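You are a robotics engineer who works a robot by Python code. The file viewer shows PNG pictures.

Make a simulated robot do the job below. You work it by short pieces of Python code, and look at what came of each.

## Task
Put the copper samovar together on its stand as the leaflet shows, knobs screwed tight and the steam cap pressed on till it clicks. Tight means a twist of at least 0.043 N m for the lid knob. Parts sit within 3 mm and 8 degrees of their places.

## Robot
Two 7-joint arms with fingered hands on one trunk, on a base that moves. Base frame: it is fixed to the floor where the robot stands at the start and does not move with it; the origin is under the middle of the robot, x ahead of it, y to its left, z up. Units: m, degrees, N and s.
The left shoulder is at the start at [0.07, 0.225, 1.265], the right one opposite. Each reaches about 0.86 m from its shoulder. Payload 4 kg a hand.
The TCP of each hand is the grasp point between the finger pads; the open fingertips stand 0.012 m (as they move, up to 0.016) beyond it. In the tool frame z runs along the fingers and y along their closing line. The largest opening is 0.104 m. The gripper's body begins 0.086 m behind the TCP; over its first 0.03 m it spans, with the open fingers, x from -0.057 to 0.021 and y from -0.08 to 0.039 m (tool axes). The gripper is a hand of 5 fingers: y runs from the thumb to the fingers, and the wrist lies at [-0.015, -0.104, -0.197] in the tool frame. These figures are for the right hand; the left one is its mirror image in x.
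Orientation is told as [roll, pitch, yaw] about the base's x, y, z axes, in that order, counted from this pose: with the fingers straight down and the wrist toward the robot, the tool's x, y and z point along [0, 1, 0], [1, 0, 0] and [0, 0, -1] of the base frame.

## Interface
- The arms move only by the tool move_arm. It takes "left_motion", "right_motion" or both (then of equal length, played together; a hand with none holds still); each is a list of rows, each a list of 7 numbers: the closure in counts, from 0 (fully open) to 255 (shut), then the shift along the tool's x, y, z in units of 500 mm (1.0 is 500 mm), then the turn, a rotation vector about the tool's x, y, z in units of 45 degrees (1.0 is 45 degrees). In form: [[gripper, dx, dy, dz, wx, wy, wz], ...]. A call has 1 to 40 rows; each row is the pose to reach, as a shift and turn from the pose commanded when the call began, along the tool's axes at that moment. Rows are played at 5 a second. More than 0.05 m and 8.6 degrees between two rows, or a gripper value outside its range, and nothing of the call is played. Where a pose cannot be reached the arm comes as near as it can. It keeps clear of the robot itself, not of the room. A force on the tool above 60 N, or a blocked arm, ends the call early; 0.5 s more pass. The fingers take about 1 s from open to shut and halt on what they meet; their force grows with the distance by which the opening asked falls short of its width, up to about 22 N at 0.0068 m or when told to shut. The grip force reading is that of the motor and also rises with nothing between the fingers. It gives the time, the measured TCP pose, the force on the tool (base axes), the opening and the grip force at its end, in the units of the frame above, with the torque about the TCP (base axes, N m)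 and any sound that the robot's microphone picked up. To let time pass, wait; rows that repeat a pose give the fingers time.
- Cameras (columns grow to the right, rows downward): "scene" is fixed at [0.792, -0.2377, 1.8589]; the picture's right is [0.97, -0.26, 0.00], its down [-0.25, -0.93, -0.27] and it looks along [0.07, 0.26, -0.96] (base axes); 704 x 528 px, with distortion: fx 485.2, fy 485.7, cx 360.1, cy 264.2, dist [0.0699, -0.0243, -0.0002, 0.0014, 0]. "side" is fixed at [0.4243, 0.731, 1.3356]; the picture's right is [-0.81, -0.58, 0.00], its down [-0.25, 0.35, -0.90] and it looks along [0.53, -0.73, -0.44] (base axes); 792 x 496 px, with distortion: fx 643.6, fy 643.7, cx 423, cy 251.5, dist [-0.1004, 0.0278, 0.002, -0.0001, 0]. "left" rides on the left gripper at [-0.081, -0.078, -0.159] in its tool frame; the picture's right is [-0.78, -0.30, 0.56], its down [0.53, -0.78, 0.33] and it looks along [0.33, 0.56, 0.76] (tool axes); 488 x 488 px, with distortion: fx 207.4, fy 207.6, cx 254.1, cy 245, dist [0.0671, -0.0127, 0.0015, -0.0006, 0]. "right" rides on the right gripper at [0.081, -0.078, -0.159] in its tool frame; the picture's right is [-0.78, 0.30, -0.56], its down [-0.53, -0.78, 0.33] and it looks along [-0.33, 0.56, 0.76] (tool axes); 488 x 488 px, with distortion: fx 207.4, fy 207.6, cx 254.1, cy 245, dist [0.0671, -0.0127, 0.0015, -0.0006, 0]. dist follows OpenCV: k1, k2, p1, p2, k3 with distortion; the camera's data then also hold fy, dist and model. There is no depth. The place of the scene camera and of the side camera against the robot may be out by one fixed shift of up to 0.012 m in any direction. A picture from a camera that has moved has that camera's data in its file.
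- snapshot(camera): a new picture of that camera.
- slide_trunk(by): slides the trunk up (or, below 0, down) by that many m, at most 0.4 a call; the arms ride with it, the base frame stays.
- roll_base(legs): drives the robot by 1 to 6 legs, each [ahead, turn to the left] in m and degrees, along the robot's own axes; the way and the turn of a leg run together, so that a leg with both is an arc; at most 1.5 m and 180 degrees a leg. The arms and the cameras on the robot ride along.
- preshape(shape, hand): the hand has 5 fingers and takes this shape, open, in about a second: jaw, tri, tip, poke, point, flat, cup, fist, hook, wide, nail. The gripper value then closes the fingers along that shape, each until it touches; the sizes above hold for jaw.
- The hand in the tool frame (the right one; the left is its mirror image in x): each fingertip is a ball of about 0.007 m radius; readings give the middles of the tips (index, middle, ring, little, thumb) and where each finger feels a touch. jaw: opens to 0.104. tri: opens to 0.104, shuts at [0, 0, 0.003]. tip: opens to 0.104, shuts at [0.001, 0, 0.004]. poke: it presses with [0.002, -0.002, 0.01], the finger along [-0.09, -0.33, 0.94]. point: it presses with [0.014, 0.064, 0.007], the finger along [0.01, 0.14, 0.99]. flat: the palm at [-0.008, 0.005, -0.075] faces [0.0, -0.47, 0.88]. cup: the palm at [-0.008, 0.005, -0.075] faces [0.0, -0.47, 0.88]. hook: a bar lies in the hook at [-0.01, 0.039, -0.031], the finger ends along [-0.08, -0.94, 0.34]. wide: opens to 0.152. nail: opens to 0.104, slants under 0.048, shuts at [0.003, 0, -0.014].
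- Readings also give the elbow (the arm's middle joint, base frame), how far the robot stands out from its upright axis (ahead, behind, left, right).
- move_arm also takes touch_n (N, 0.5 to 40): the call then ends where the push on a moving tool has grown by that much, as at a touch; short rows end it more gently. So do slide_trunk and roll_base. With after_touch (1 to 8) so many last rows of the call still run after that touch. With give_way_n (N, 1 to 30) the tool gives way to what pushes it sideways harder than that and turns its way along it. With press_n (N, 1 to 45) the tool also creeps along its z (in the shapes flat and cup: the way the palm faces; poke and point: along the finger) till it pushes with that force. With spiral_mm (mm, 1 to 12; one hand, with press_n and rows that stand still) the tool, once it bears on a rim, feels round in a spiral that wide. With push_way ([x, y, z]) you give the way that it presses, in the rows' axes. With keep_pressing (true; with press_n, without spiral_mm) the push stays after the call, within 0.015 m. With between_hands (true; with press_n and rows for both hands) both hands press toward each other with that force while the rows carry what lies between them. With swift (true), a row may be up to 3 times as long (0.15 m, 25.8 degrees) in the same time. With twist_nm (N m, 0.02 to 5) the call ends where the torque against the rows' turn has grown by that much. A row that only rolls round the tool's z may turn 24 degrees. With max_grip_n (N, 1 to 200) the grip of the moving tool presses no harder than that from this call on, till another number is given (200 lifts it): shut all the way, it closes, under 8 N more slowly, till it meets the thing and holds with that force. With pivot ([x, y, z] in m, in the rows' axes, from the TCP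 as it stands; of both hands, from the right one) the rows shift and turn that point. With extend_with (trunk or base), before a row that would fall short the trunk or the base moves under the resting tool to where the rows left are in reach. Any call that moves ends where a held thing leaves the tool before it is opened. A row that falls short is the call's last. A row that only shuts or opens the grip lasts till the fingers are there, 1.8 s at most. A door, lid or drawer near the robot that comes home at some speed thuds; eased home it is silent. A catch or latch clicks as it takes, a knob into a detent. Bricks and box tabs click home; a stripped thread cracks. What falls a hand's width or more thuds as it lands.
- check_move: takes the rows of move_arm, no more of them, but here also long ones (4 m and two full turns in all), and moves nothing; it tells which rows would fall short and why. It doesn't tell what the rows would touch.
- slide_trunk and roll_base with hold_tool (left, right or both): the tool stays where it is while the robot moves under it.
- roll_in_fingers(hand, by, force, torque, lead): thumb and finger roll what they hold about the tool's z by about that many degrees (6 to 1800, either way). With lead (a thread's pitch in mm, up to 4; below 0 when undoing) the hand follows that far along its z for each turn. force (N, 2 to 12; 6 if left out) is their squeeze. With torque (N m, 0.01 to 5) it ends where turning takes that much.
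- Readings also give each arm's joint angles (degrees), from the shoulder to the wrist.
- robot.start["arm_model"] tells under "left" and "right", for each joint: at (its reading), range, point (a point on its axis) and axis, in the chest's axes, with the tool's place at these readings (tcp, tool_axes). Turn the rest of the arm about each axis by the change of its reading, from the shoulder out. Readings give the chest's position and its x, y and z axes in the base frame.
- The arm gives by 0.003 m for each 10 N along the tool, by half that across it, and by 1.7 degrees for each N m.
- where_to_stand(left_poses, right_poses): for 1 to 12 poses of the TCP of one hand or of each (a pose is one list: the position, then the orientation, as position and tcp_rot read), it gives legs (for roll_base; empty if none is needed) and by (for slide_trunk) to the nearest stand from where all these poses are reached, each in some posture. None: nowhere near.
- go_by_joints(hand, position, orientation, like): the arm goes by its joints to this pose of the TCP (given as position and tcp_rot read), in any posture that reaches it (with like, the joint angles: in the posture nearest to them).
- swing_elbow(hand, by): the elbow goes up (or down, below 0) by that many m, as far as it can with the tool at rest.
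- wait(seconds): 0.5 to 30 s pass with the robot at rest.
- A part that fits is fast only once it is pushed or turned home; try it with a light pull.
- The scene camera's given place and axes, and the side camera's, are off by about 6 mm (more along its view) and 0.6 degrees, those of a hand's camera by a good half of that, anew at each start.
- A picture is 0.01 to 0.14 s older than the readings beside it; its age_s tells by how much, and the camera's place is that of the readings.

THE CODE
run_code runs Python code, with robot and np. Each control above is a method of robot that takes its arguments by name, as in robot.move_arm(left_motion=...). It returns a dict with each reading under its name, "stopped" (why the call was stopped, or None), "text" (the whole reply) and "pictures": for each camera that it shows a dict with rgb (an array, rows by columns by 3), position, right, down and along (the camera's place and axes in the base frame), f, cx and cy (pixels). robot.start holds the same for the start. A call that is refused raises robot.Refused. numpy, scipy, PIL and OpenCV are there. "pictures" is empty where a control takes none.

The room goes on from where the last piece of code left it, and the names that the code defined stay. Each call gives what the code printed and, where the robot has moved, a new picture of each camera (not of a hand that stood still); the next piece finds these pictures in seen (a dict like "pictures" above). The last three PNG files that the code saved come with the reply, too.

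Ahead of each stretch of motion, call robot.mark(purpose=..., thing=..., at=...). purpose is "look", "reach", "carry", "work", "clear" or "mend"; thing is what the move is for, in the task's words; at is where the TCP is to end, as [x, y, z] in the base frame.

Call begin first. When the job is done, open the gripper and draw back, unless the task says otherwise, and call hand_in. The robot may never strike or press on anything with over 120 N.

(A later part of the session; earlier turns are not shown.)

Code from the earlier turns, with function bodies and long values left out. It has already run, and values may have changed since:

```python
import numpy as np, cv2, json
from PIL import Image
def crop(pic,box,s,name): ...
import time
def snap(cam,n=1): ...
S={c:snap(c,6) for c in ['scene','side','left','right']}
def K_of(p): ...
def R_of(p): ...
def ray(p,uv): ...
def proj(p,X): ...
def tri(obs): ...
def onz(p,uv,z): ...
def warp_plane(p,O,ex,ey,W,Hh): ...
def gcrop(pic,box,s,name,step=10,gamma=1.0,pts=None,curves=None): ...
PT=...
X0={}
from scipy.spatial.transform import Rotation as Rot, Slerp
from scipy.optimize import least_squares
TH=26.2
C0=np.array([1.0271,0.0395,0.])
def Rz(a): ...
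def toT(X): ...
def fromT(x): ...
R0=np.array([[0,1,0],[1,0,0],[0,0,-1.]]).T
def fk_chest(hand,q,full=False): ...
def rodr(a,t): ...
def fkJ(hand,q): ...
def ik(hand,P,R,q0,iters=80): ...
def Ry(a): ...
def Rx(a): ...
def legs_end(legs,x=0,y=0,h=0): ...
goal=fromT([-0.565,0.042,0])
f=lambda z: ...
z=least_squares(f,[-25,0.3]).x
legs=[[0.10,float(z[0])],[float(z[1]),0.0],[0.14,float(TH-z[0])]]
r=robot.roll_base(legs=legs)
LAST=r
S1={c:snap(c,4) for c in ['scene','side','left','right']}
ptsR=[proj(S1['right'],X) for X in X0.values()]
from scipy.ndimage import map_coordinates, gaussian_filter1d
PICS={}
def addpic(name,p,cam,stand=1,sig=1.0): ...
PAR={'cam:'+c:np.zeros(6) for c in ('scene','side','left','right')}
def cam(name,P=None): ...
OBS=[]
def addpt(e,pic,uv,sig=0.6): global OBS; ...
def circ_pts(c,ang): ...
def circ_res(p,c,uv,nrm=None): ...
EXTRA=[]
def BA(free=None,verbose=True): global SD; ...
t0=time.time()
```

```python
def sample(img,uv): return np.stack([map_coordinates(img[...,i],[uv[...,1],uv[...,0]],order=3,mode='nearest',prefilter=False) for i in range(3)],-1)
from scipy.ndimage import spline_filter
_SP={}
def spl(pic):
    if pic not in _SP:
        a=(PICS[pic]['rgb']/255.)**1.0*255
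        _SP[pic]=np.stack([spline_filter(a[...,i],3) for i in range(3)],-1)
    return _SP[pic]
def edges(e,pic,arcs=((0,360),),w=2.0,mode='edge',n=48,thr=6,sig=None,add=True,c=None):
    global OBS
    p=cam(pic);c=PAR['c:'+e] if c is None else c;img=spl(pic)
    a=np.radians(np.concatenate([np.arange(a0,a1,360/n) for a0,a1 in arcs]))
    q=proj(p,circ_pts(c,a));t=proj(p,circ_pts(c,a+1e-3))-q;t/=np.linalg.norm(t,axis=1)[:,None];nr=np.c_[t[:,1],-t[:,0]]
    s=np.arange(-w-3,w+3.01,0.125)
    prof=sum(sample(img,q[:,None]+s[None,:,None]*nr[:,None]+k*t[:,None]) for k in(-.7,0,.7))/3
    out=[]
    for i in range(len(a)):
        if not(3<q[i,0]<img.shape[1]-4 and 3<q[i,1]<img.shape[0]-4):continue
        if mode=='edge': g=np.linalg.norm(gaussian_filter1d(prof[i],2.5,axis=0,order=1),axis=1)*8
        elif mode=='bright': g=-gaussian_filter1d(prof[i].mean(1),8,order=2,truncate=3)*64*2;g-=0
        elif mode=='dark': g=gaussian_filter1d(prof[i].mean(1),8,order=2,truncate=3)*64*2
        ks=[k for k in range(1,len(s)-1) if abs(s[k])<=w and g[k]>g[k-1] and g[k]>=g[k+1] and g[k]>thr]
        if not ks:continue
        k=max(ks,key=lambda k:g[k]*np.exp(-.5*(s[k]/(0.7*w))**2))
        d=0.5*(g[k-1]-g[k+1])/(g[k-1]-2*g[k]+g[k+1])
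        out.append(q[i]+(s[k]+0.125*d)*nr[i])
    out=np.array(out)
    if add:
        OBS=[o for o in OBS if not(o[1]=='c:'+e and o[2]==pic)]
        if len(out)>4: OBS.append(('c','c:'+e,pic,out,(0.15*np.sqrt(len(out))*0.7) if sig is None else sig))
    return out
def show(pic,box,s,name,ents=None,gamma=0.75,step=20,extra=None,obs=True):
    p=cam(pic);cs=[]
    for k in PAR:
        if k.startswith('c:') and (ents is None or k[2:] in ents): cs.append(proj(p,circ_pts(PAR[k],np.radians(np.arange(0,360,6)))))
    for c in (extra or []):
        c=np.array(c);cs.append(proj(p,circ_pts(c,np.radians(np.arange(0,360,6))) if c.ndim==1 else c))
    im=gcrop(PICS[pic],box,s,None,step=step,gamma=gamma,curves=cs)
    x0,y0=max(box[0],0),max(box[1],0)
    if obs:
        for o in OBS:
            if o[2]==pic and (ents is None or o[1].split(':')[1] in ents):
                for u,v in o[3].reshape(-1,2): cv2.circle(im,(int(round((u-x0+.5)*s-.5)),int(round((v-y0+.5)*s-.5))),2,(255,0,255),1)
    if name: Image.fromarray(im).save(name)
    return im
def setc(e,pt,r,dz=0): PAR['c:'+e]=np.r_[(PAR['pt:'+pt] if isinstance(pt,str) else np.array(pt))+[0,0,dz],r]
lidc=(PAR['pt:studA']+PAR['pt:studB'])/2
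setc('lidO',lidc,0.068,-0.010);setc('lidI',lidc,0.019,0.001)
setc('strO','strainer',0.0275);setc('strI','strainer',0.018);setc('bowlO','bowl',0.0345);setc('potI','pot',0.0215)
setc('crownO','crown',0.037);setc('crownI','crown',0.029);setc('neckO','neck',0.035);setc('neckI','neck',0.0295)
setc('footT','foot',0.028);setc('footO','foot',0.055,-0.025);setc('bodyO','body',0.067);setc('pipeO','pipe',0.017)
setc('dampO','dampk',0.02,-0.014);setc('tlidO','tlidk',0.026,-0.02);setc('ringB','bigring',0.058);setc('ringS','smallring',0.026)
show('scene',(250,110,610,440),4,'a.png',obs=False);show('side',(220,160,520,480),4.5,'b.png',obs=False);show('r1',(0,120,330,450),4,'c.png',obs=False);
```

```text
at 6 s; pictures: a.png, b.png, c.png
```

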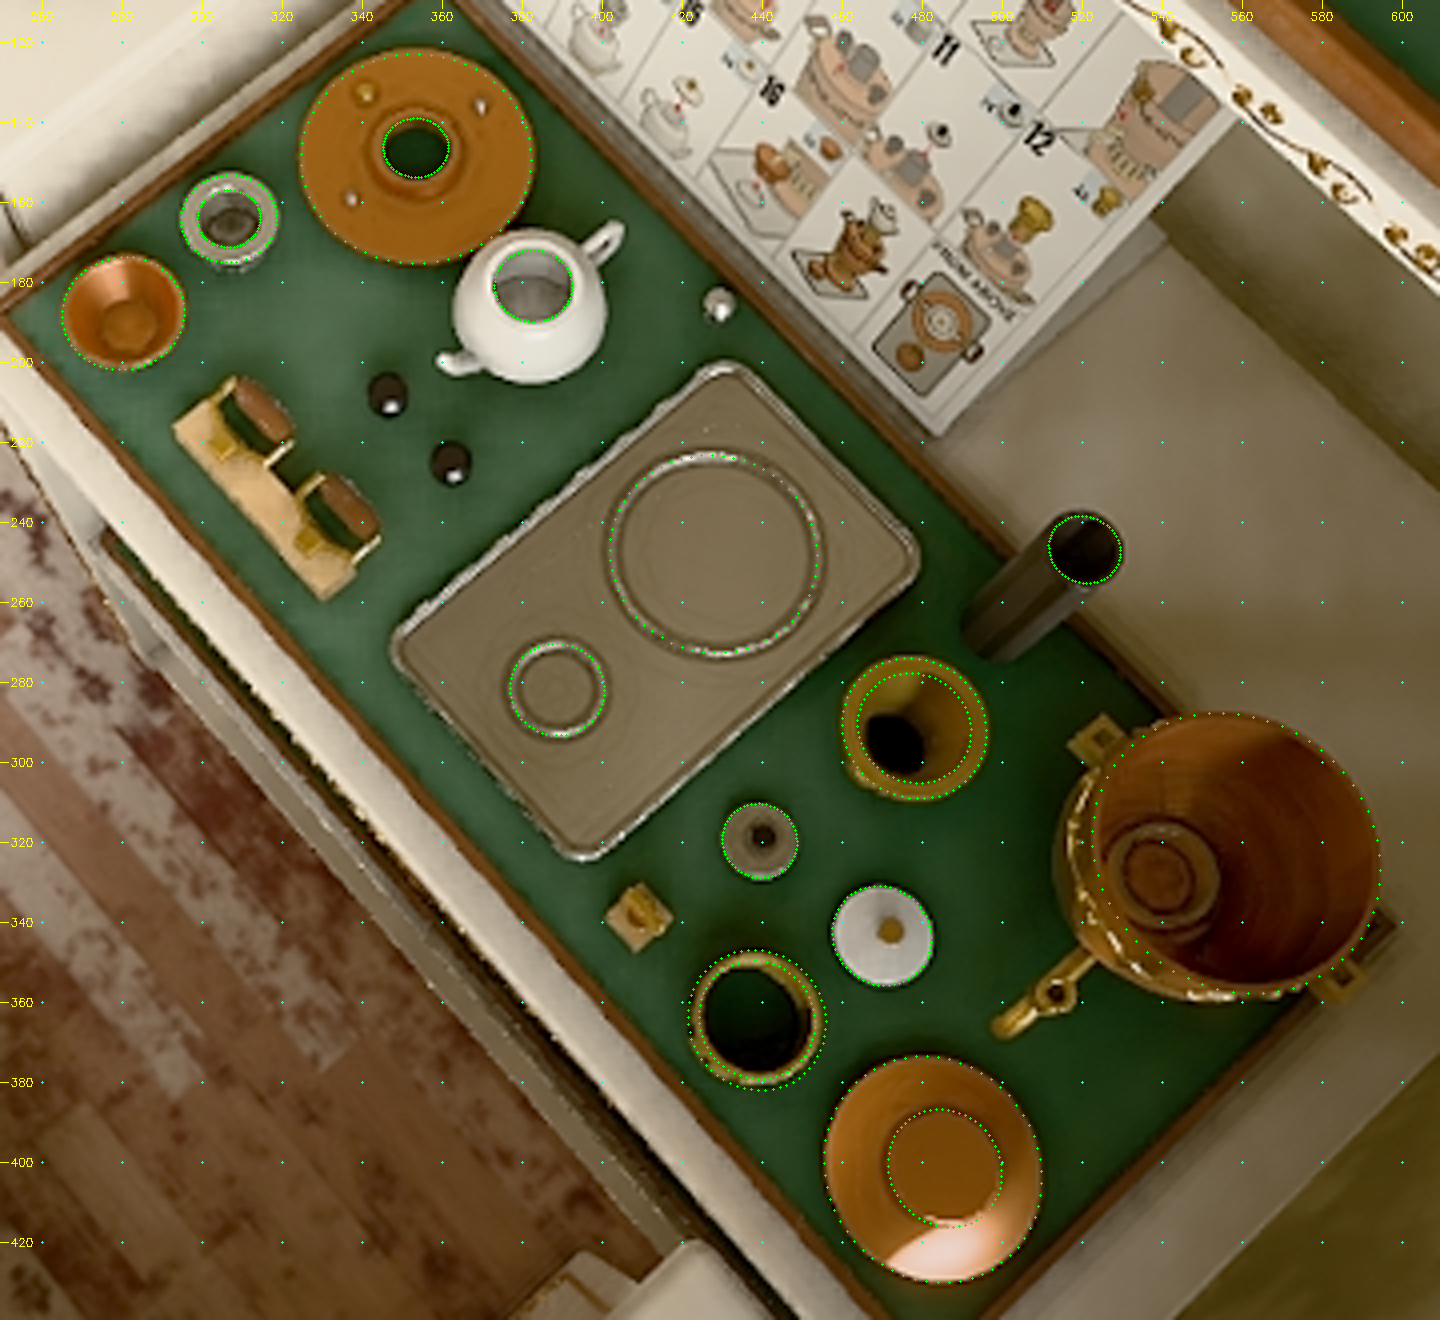

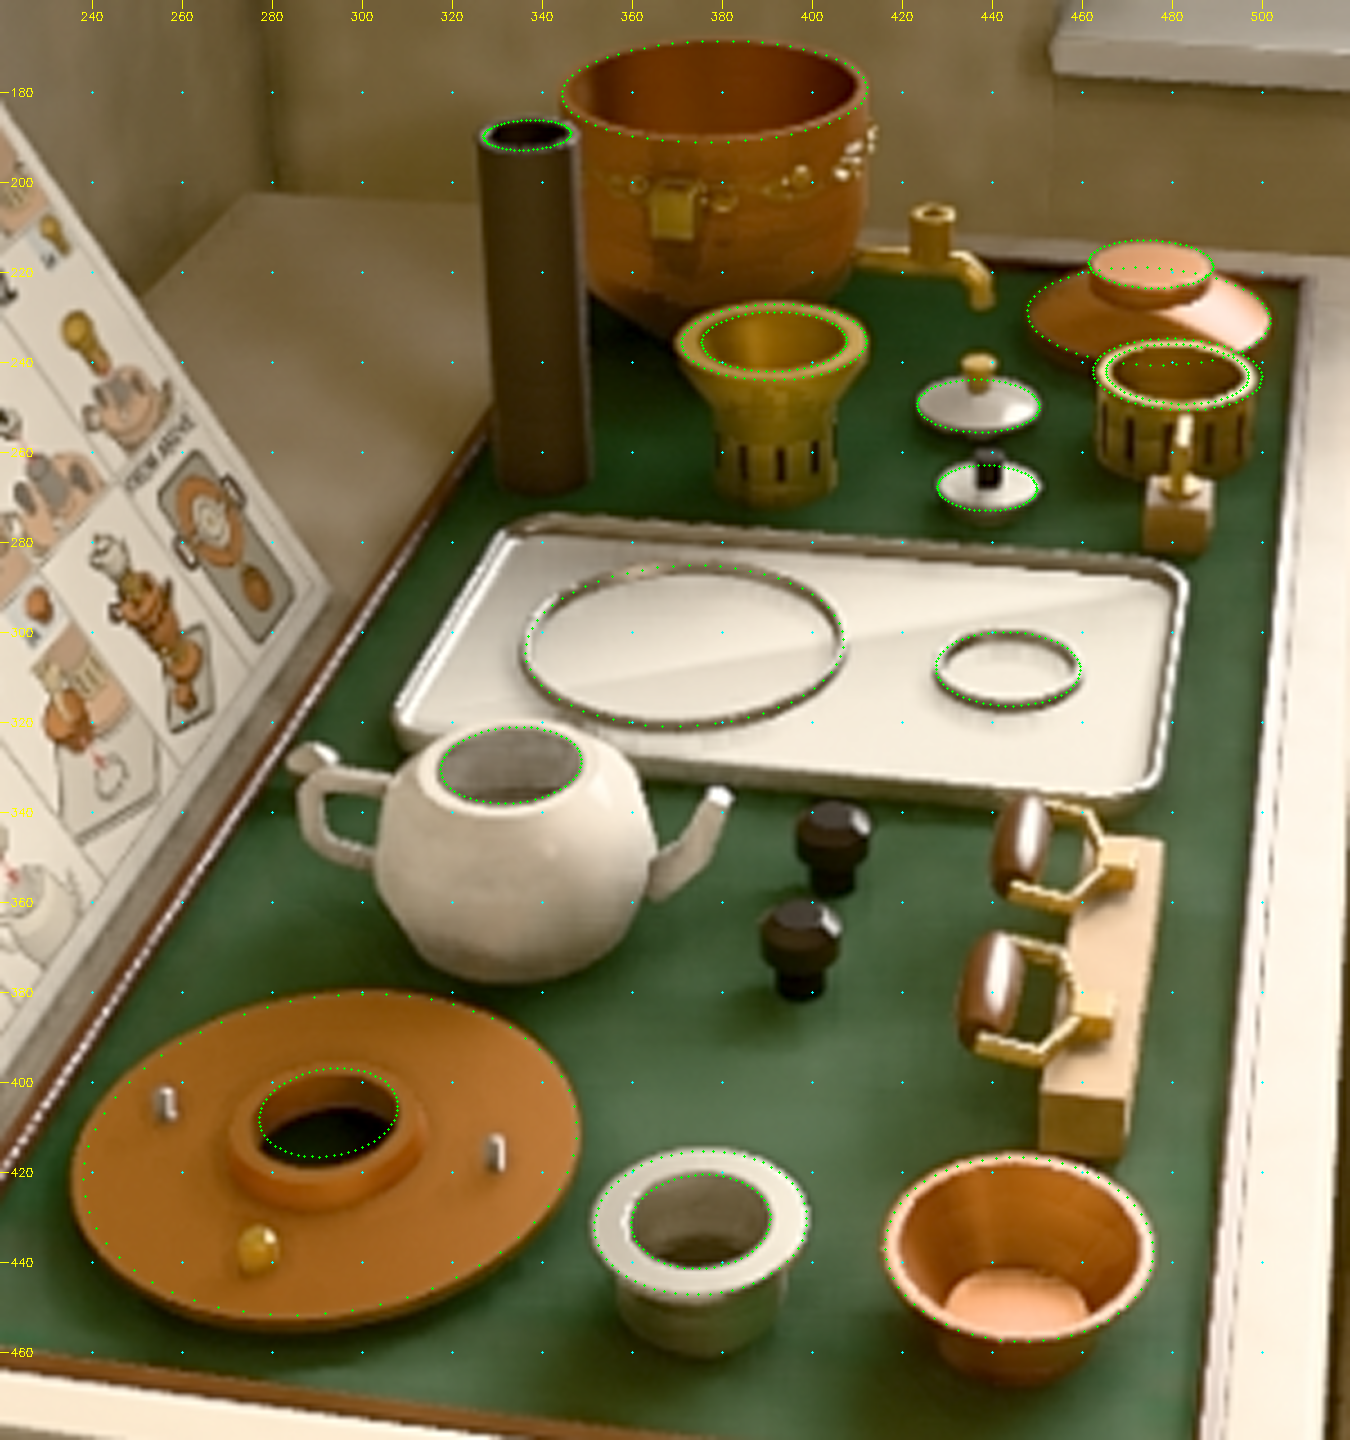

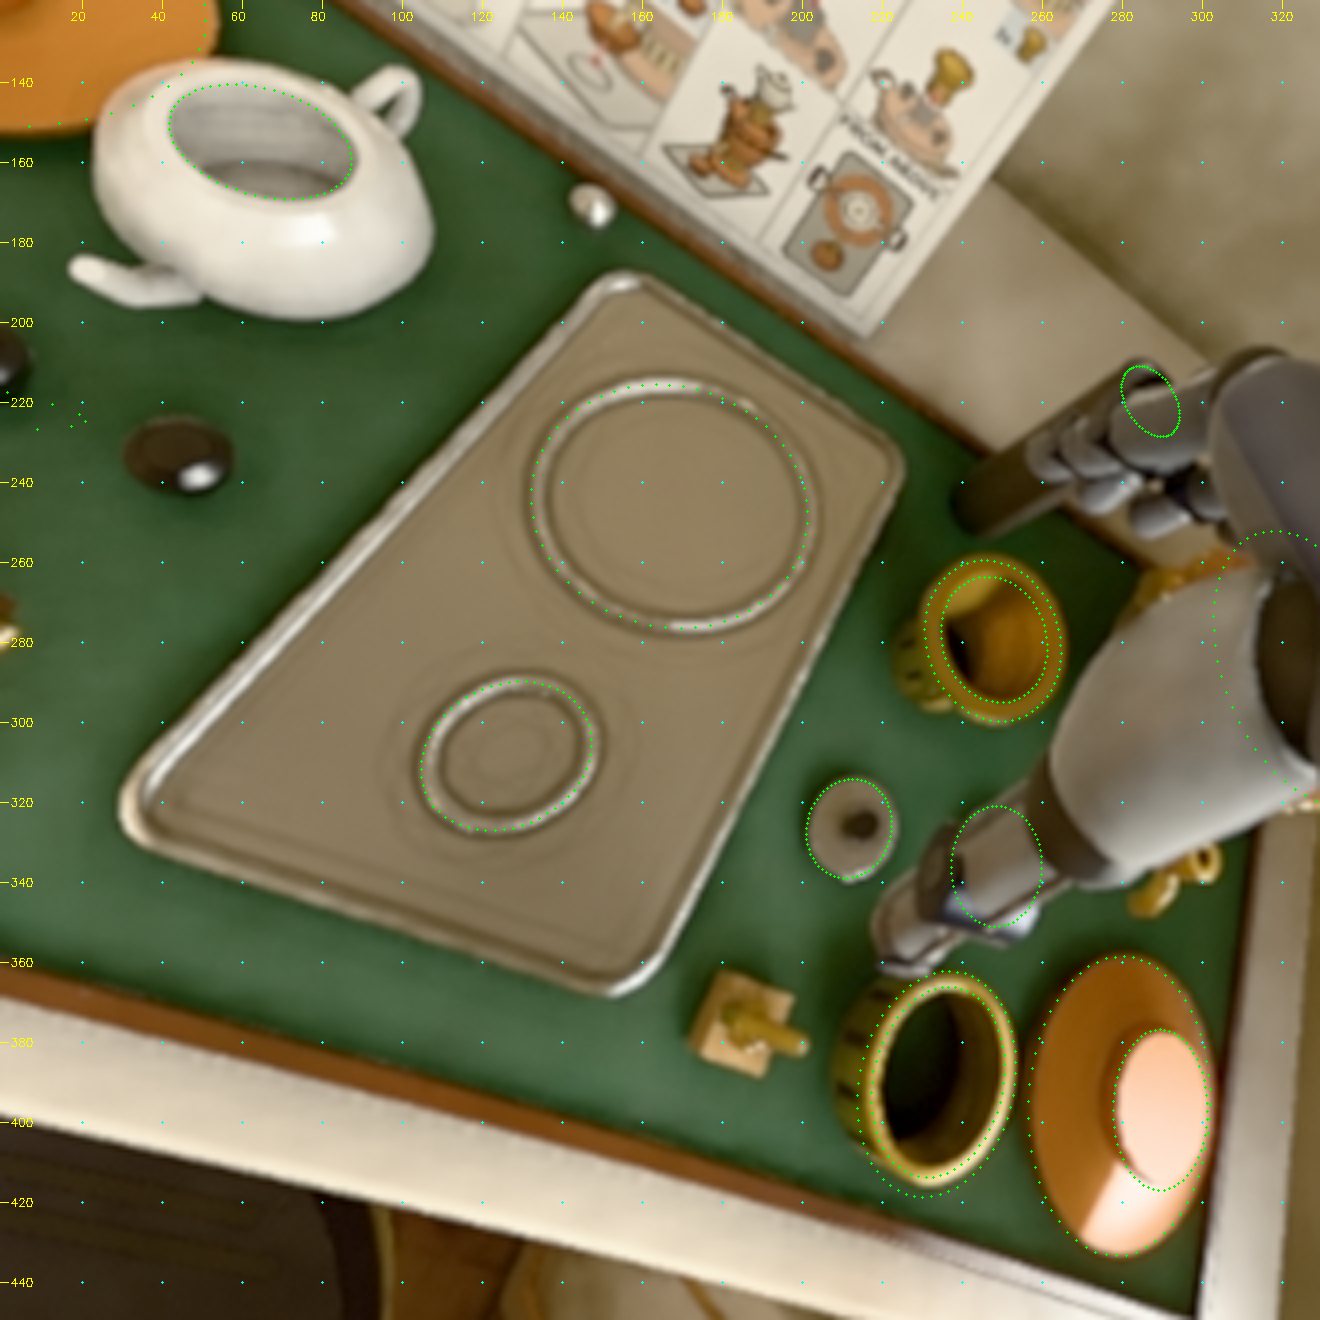

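```python
PAR['c:neckO'][3]=0.0335;PAR['c:neckI'][3]=0.0285;PAR['c:pipeO'][3]=0.0185;PAR['c:lidI'][2]-=0.002;PAR['c:footT'][3]=0.0272
drop={'pipe','body','crown','neck','foot','bigring','smallring','pot','strainer','bowl','matFR','key','cap'}
OBS=[o for o in OBS if not(o[0]=='pt' and o[1][3:] in drop)]
def far(e,pic,half=100):
    p=cam(pic);c=PAR['c:'+e];a=np.degrees(np.arctan2(c[1]-p['position'][1],c[0]-p['position'][0]));return ((a-half,a+half),)
def near(e,pic,half=100):
    (a,b),=far(e,pic,half);return ((a+180,b+180),)
F=((0,360),)
def alledges(w):
    for e,pics in dict(strO=['scene','side','l1','r0'],strI=['side','l1','scene'],bowlO=['scene','side','l1'],potI=['scene','side','l1','r1','r0'],crownO=['scene','side','r1'],neckO=['scene','side','r1'],neckI=['side','r1'],footT=['side','r1'],footO=['scene','r1'],tlidO=['scene','side'],dampO=['scene','side','r1'],lidI=['side','l1']).items():
        for p in pics: edges(e,p,w=w)
    for p in['scene','side','l1','r0']: edges('lidO',p,far('lidO',p,110) if p!='l1' else F,w=w)
    for p in['scene','side']:
        edges('bodyO',p,far('bodyO',p,100),w=w);edges('pipeO',p,far('pipeO',p,95),w=w,n=32)
    edges('footO','side',far('footO','side',110),w=w)
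    for e in['ringB','ringS']:
        for p in['scene','r1']: edges(e,p,mode='bright',w=w,thr=4)
        edges(e,'side',mode='dark',w=w,thr=8)
EXTRA=[(['c:ringB','c:ringS'],lambda P,C:(P['c:ringB'][2]-P['c:ringS'][2])/.0004),
(['pt:knob1','pt:knob2'],lambda P,C:(P['pt:knob1'][2]-P['pt:knob2'][2])/.0002),
(['pt:studA','pt:studB'],lambda P,C:(P['pt:studA'][2]-P['pt:studB'][2])/.0002),
(['pt:blkL','pt:blkR'],lambda P,C:(P['pt:blkL'][2]-P['pt:blkR'][2])/.0002)]
def conc(a,b,n=2,s=.0002): EXTRA.append(([a,b],lambda P,C:(P[a][:n]-P[b][:n])/s))
conc('c:lidO','c:lidI');conc('c:strO','c:strI',3);conc('c:neckO','c:neckI',3);conc('c:footO','c:footT');conc('c:tlidO','pt:tlidk');conc('c:dampO','pt:dampk')
EXTRA.append((['c:lidO','pt:studA','pt:studB'],lambda P,C:(P['c:lidO'][:2]-(P['pt:studA']+P['pt:studB'])[:2]/2)/.0002))
alledges(2.0);BA(verbose=False);alledges(1.3);BA()
def pc(names=None):
    for k in PAR:
        if k[:2] in('c:','pt') and k in SD and any(o[1]==k for o in OBS) and (names is None or k.split(':')[1] in names): print(k,(PAR[k]*1e3).round(1),(SD[k]*1e3).round(1))
pc();print(PAR['stand0'])
show('side',(220,160,520,480),4.5,'b.png');show('r1',(0,120,330,450),4,'c.png');show('l1',(280,140,488,410),5,'a.png');
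```

```text
cam:scene [ 3.4  1.5 -5.6] [ 0.25 -0.19  0.68] sd [4.4 3.4 4.4] [0.17 0.22 0.19]
cam:side [-4.6 -8.5 -7.6] [-0.32 -0.34  0.28] sd [3.2 2.9 4.4] [0.13 0.18 0.14]
cam:left [ 0.7 -0.5  2.5] [-0.2   0.03 -0.11] sd [1.6 1.6 2. ] [0.21 0.21 0.2 ]
cam:right [-0.3 -0.  -2.1] [0.23 0.17 0.15] sd [1.7 1.7 2.1] [0.14 0.15 0.17]
  large c:strO r0 0.37
  large c:potI r0 0.38
pt:studA [ 79.8 286.6 825.4] [2.5 2.  3.1]
pt:studB [-18.2 289.5 825.4] [2.1 1.9 3.1]
pt:vent [ 32.7 337.4 821.2] [2.4 2.1 3.3]
pt:knob1 [-81.8 180.8 833.2] [2.  1.8 3.1]
pt:knob2 [-81.9 126.4 833.2] [1.9 1.8 3.1]
pt:tlidk [ -78.3 -224.   834.8] [2.3 2.9 3.3]
pt:dampk [ -94.1 -144.5  830.1] [2.2 2.5 3.2]
pt:tap [ -46.7 -296.2  873.5] [2.6 3.4 3.2]
pt:spout [-54.4 163.8 862. ] [1.9 1.7 2.9]
pt:blkL [-187.8  243.6  826.7] [1.9 1.8 3.1]
pt:blkR [-187.1  111.5  826.6] [2.  2.2 3.1]
pt:lug [  50.3 -217.7  909.9] [2.7 3.1 3.1]
c:lidO [ 31.  288.2 816.1  70.3] [2.2 1.9 3.1 0.4]
c:lidI [ 31.  288.2 824.1  20.5] [2.2 1.9 3.1 0.2]
c:strO [-83.8 320.2 834.2  28.3] [1.9 1.9 3.  0.2]
c:strI [-83.9 320.2 834.2  18.6] [1.9 1.9 3.  0.2]
c:bowlO [-166.8  314.3  833.4   35.1] [1.9 1.9 3.  0.2]
c:potI [ 11.7 164.6 865.5  22.6] [2.1 1.7 2.8 0.2]
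c:crownO [  -3.7 -153.2  870.8   38.2] [2.3 2.6 2.9 0.3]
c:neckO [-163.4 -210.4  843.1   32.7] [2.2 2.8 3.  0.2]
c:neckI [-163.4 -210.4  843.1   27.8] [2.2 2.8 3.  0.2]
c:footT [-142.4 -324.2  844.    26.9] [2.5 3.4 3.1 0.3]
c:footO [-142.3 -324.2  819.7   55.1] [2.5 3.4 3.2 0.4]
c:bodyO [  52.  -294.9  925.1   68.1] [2.8 3.3 2.8 0.5]
c:pipeO [  91.1 -142.2  955.2   20. ] [2.6 2.6 2.6 0.3]
c:dampO [ -94.1 -144.5  818.    20.4] [2.1 2.5 3.1 0.2]
c:tlidO [ -78.3 -224.   816.4   26. ] [2.3 2.9 3.1 0.2]
c:ringB [  0.5  -9.  811.1  58.3] [2.2 2.1 3.1 0.4]
c:ringS [-120.1  -10.3  811.3   25.5] [1.9 2.  3.1 0.2]
[ 0.0009 -0.0016  0.0009]
at 6 s; pictures: b.png, c.png, a.png
```

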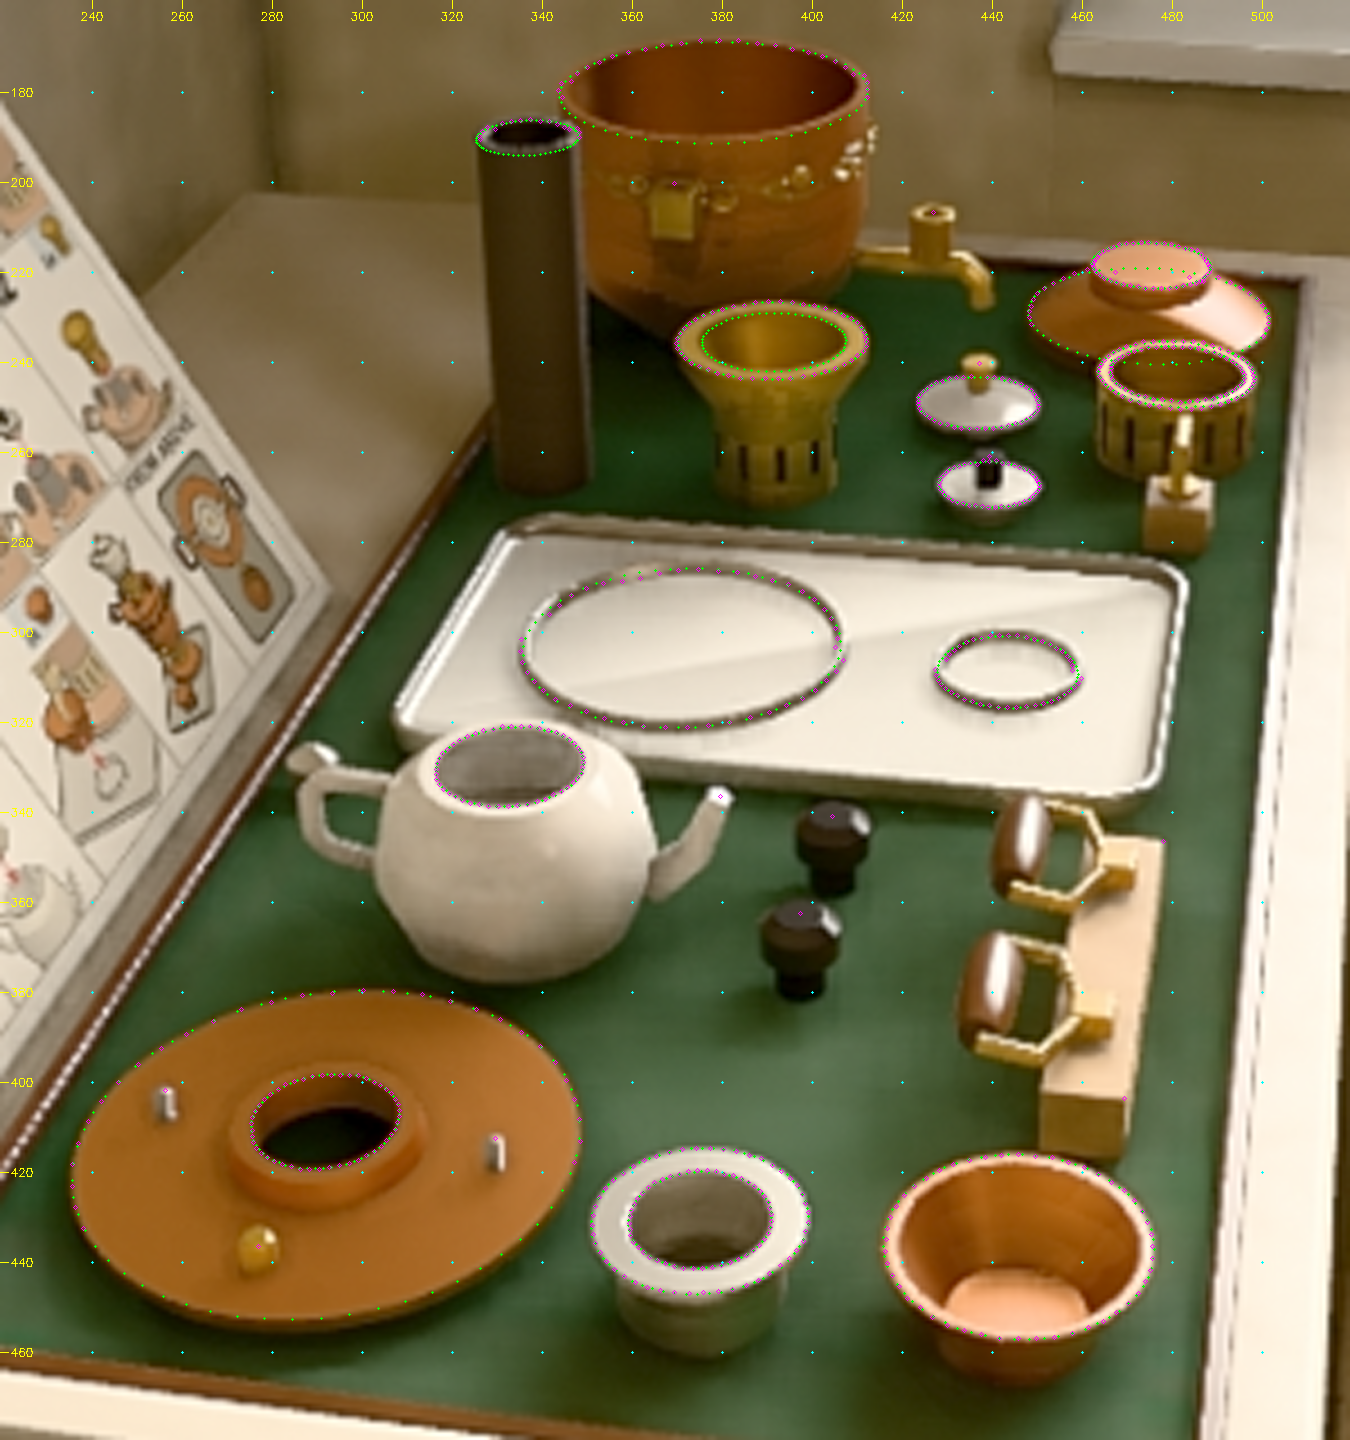

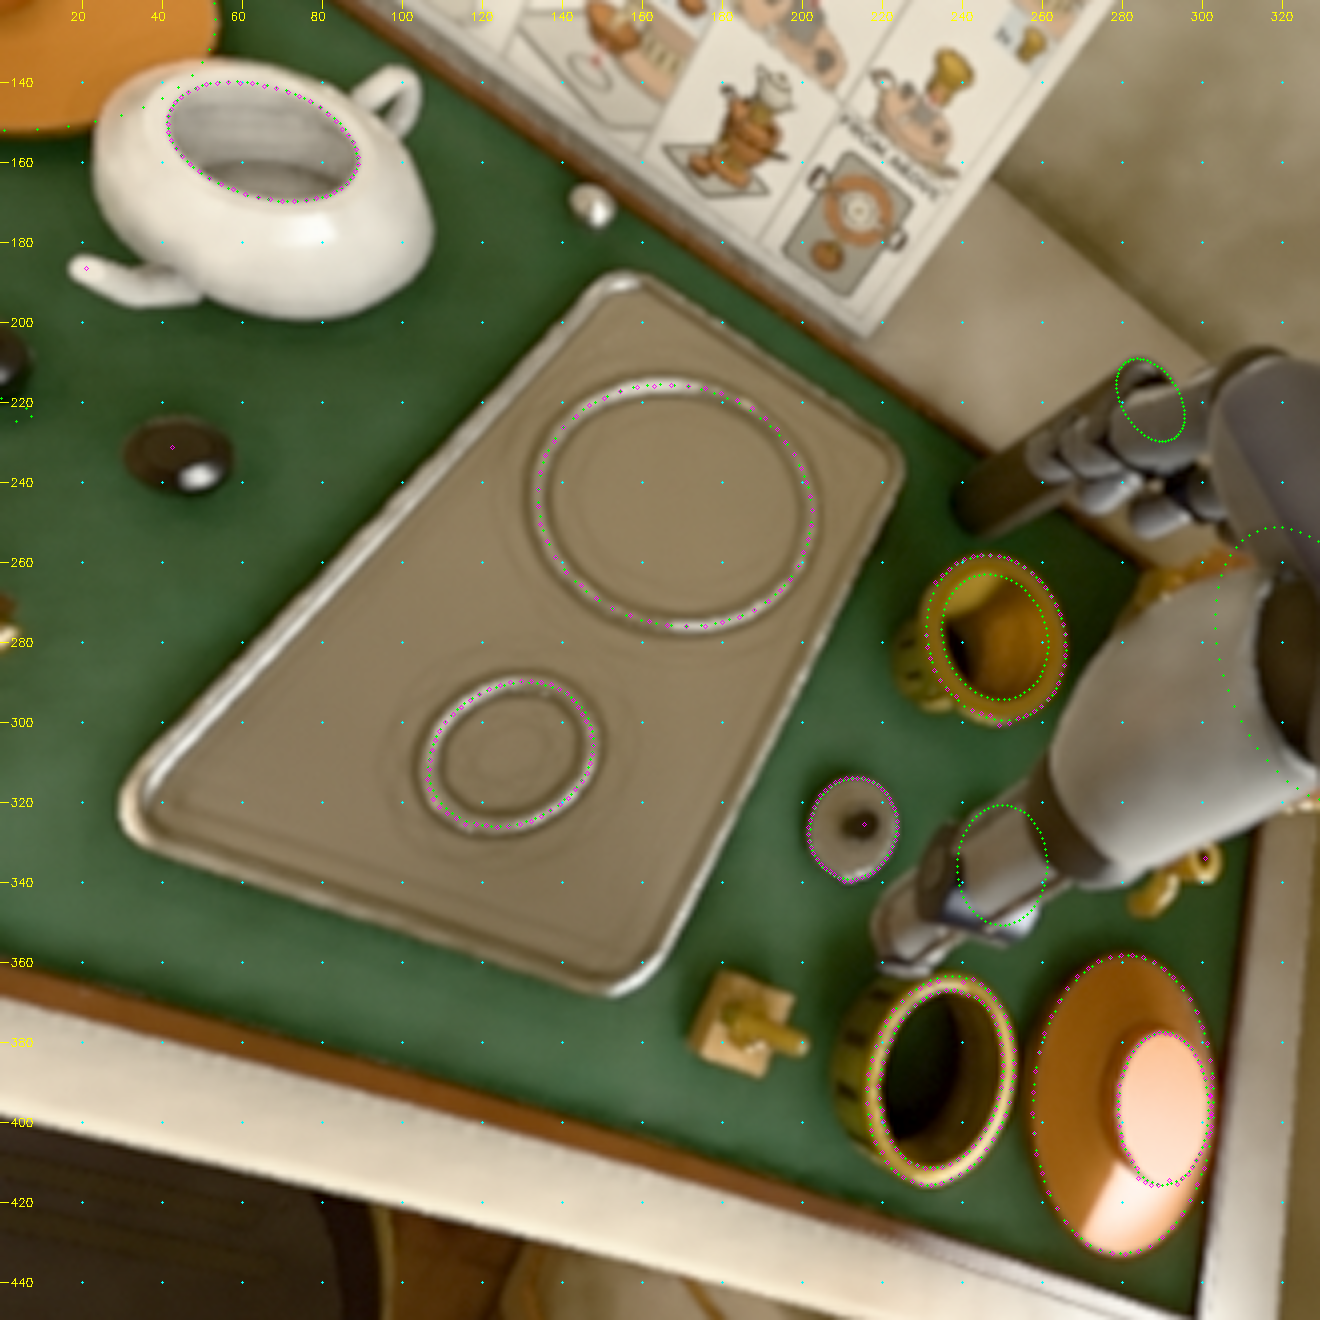

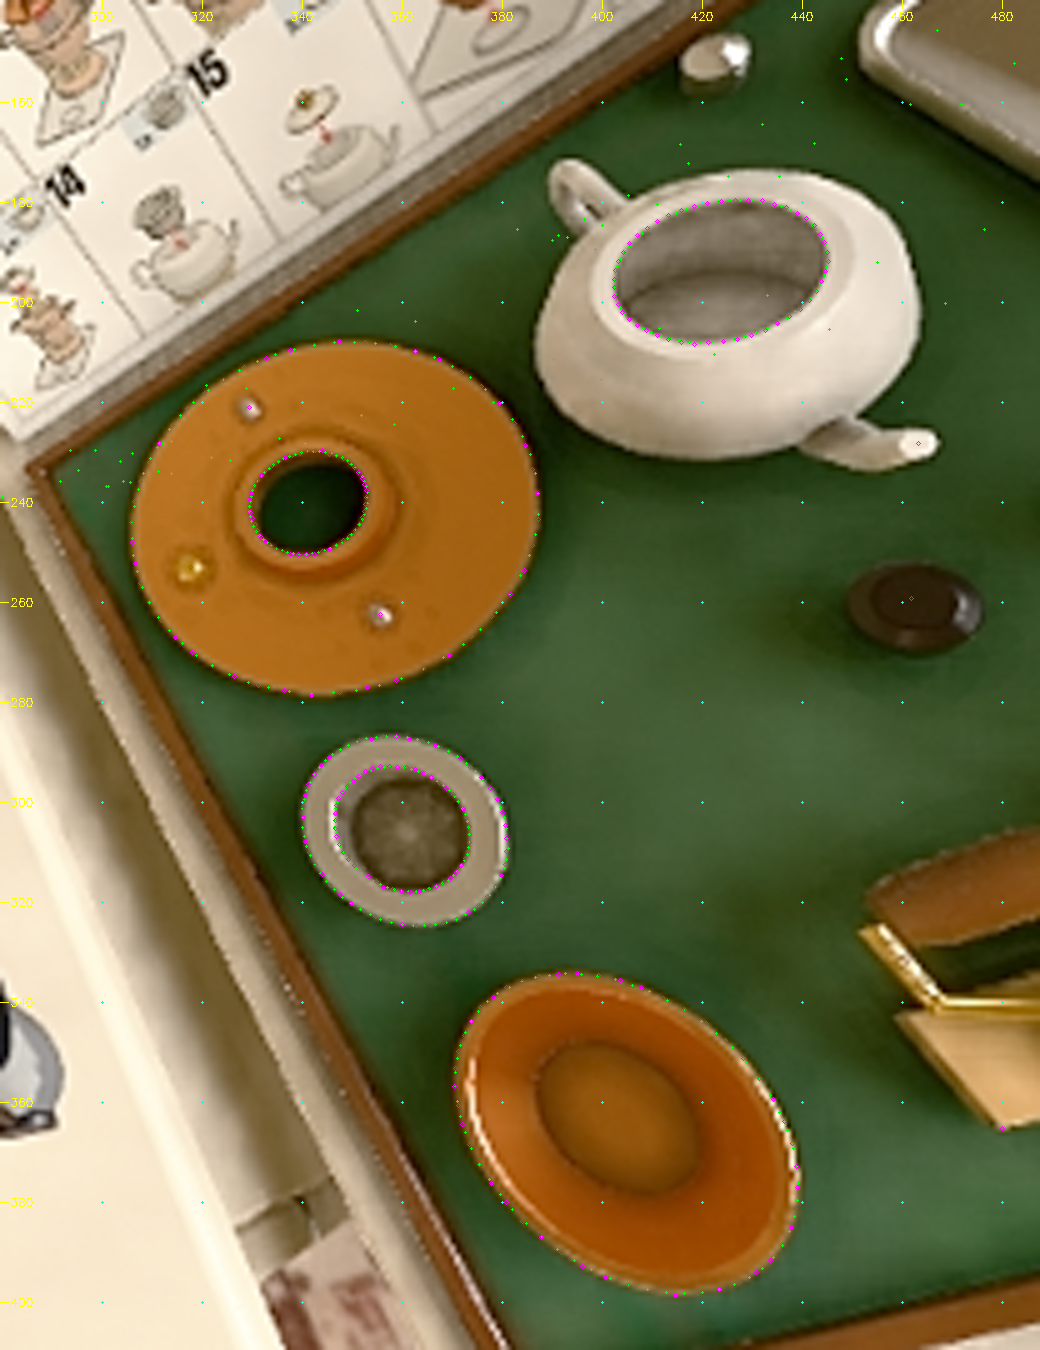

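```python
addpic('scene1',S1['scene'],'scene');addpic('side1',S1['side'],'side')
def rpy2R(rpy): return Rot.from_euler('xyz',rpy,degrees=True).as_matrix()@R0
def meas(r,h): return toT(r[h+'_position']),Rz(-TH)@rpy2R(r[h+'_tcp_rot'])
def tips(r,h):
    P,R=meas(r,h);return P+np.array(r[h+'_fingertips'])@R.T
def ball(pic,X,rad=0.007):
    p=cam(pic);d=X-p['position'];d/=np.linalg.norm(d);a=np.cross(d,[0,0,1.]);a/=np.linalg.norm(a);b=np.cross(d,a)
    t=np.radians(np.arange(0,360,15));return X+rad*(np.cos(t)[:,None]*a+np.sin(t)[:,None]*b)
def tile(ims,name,cols=2):
    H=max(i.shape[0] for i in ims);W=max(i.shape[1] for i in ims);rows=(len(ims)+cols-1)//cols
    out=np.zeros((H*rows,W*cols,3),np.uint8)
    for k,i in enumerate(ims): out[k//cols*H:k//cols*H+i.shape[0],k%cols*W:k%cols*W+i.shape[1]]=i
    Image.fromarray(out).save(name)
def around(pic,X,half=35,s=9,**kw):
    u,v=proj(cam(pic),X);u=int(u);v=int(v);kw.setdefault('ents',[]);kw.setdefault('step',10)
    return show(pic,(u-half,v-half,u+half,v+half),s,None,**kw)
ims=[]
for pic,r,h,i in [('side',robot.start,'left',4),('side',robot.start,'left',1),('side1',LAST,'left',4),('side1',LAST,'left',1),('scene1',LAST,'left',4),('side',robot.start,'right',0)]:
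    T=tips(r,h);ims.append(around(pic,T[i],28,9,extra=[ball(pic,x) for x in T],gamma=0.55))
tile(ims,'a.png',3)
ims=[]
for pic,h in [('r1','right'),('l1','left')]:
    T=tips(LAST,h)
    for i in(4,1): ims.append(around(pic,T[i],32,10,extra=[ball(pic,x) for x in T],gamma=0.55))
tile(ims,'b.png',2)
```

```text
at 6 s; pictures: a.png, b.png
```

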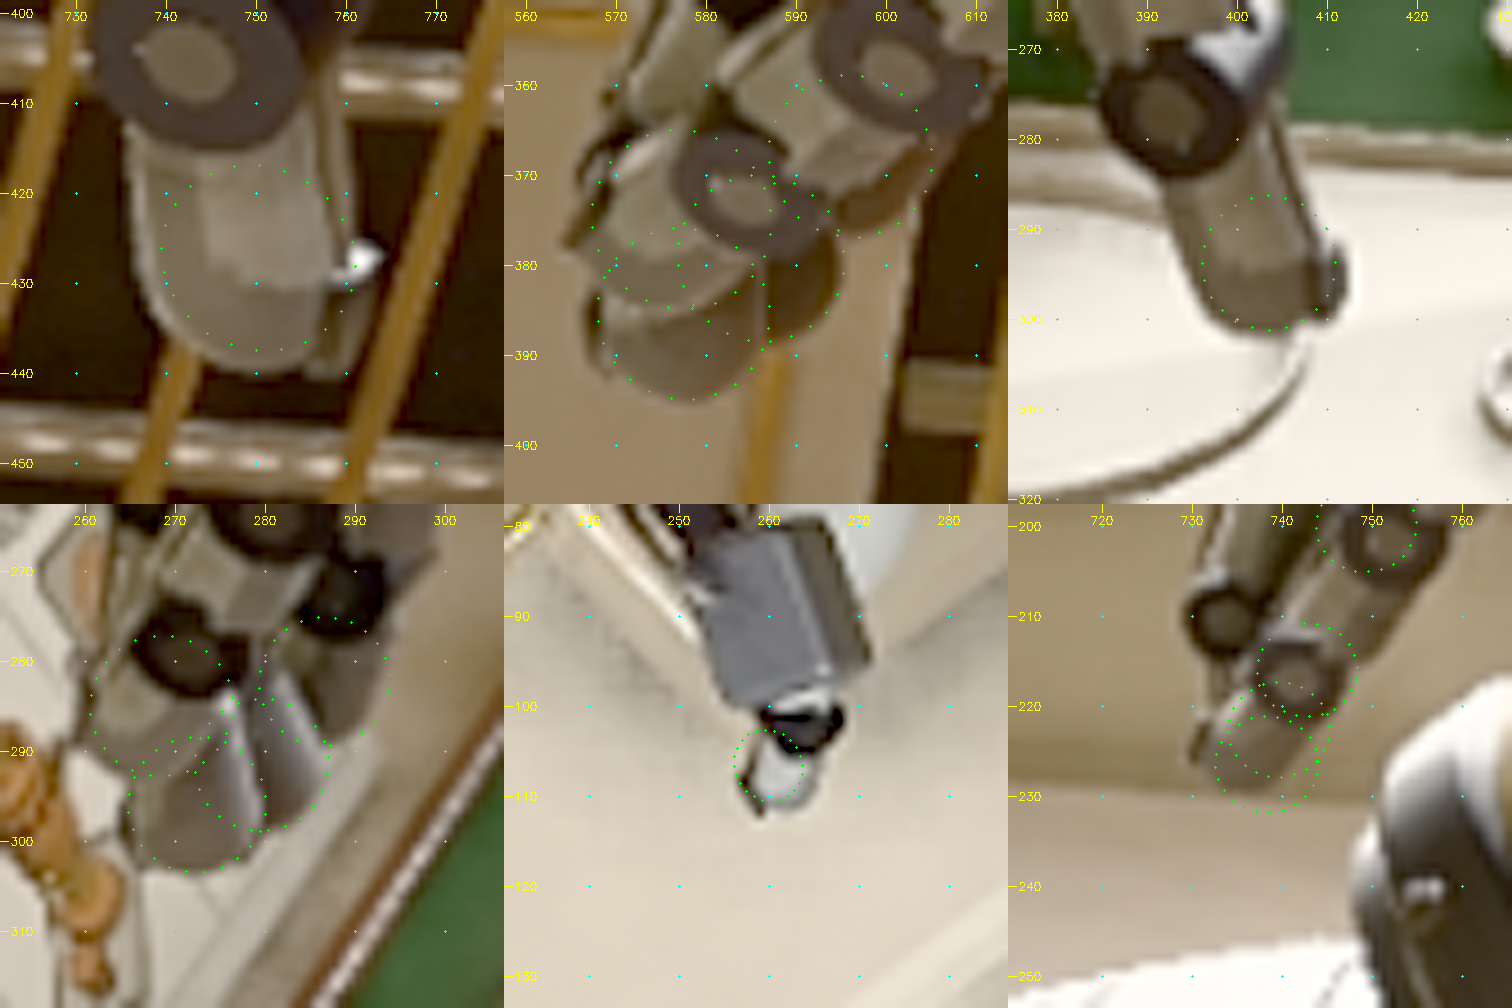

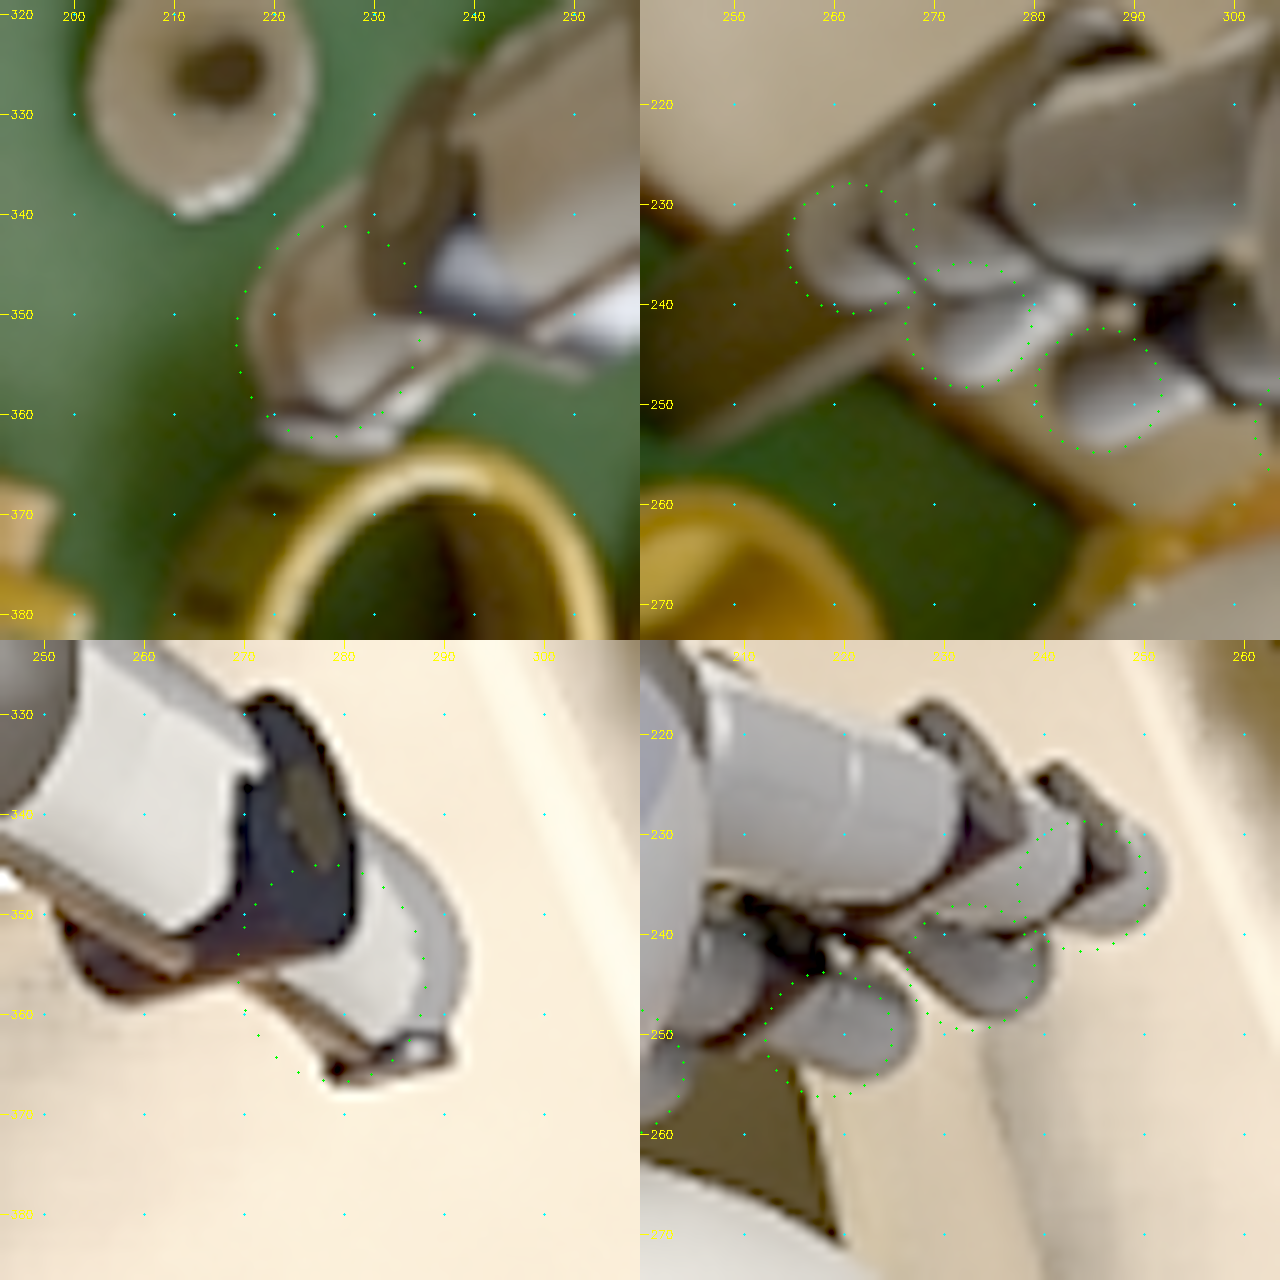

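```python
def T3(obs): 
    X,e=tri([(cam(p),uv) for p,uv in obs]);return X.round(4),e
print('barrel1',T3([('scene',(315.2,212)),('side',(439.5,379.8))]),'barrel2',T3([('scene',(337,235.8)),('side',(446.7,347.8))]))
print('cube1',T3([('scene',(305,221)),('side',(462.5,383))]),'cube2',T3([('scene',(326,244.5)),('side',(467.7,350.5))]))
def zat(pic,uv,xy):
    p=cam(pic);d=ray(p,uv);t=((np.array(xy[:2])-p['position'][:2])@d[:2])/(d[:2]@d[:2]);return p['position']+t*d
print('mat: block bottom',zat('side',(468.5,416.8),PAR['pt:blkL']))
def chestT(r): return toT(r['chest position']),Rz(-TH)@np.array(r['chest axes']).T
CH=chestT(LAST);print(CH[0])
def RT(yaw=0,pitch=0,roll=0): return Rz(yaw)@Ry(pitch)@Rx(roll)@R0   # pitch>0: fingers point back toward the wrist side
def ikT(h,P,R,q0=None,dz=0):
    q0=LAST[h+'_joint angles'] if q0 is None else q0
    return ik(h,CH[1].T@(np.array(P)-CH[0]-[0,0,dz]),CH[1].T@R,q0)
for pitch in(0,15,25,35):
    for h,n,p,yaw in[('left','pick',(-.146,.213,.845),0),('left','L',(0,.1,.99),90),('left','R',(0,-.118,.99),-90),('right','pick',(-.146,.143,.845),0),('right','L',(0,.1,.99),90)]:
        o=[]
        for dz in(0,.06,.12):
            q,err,mg,_=ikT(h,p,RT(yaw,pitch),[30,30,-10,90,20,-60,0],dz);o.append('%4.0f%s'%(mg,'!' if err>.002 else ' '))
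        print(pitch,h,n,*o,q.round())
```

```text
barrel1 (array([-0.1449,  0.2151,  0.8381]), [0.0002, 0.0002]) barrel2 (array([-0.1441,  0.1401,  0.838 ]), [0.0006, 0.0006])
cube1 (array([-0.1753,  0.2141,  0.8359]), [0.0001, 0.0001]) cube2 (array([-0.1746,  0.1407,  0.8371]), [0.0003, 0.0003])
mat: block bottom [-0.1871  0.2436  0.8062]
[-0.5613  0.0414  1.2643]
0 left pick   19    28    39  [ -7.  23. -29. 105.  -6. -57.  39.]
0 left L    0!    0!    0! [  40.  -19.  -25.   56.  -32. -115.  110.]
0 left R   19    17    14  [ 61.  -9. -70.  41.  82. -58. -53.]
0 right pick   19    21    21  [ 17.  -2. -66.  79. -20. -74.  71.]
0 right L   37    35    32  [ 55.   9. -64.  62.  79. -64. -51.]
15 left pick   26    34    43  [  4.  25. -33. 100.  10. -72.  36.]
15 left L    0!    0!    0! [  38.  -12.  -26.   67.  -14. -115.  111.]
15 left R    9     7     1  [ 67. -22. -74.  23.  77. -65. -51.]
15 right pick   20    23    21  [ 29.  -2. -71.  74.   6. -78.  70.]
15 right L   30    29    26  [ 63.   3. -74.  57.  74. -70. -42.]
25 left pick   31    32    37  [ 14.  28. -41.  95.  23. -78.  39.]
25 left L    0!    0!    2  [  40.   -1.  -34.   73.   10. -113.  120.]
25 left R    0!    0!    0! [ 69. -23. -70.  11.  66. -70. -51.]
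25 right pick   26    24    21  [ 37.  -2. -75.  68.  24. -78.  69.]
25 right L   24    23    20  [ 66.  -3. -79.  50.  72. -74. -39.]
35 left pick   33    33    35  [ 26.  30. -53.  86.  38. -80.  42.]
35 left L    1     9    11  [  44.   10.  -44.   76.   34. -104.  129.]
35 left R    0!    0!    0! [ 67. -23. -72.  19.  57. -79. -42.]
35 right pick   25    22    18  [ 43.  -5. -78.  58.  40. -77.  64.]
35 right L   17    15    12  [ 68. -11. -82.  39.  69. -79. -39.]
at 6 s; pictures: none, as the robot has not moved
```

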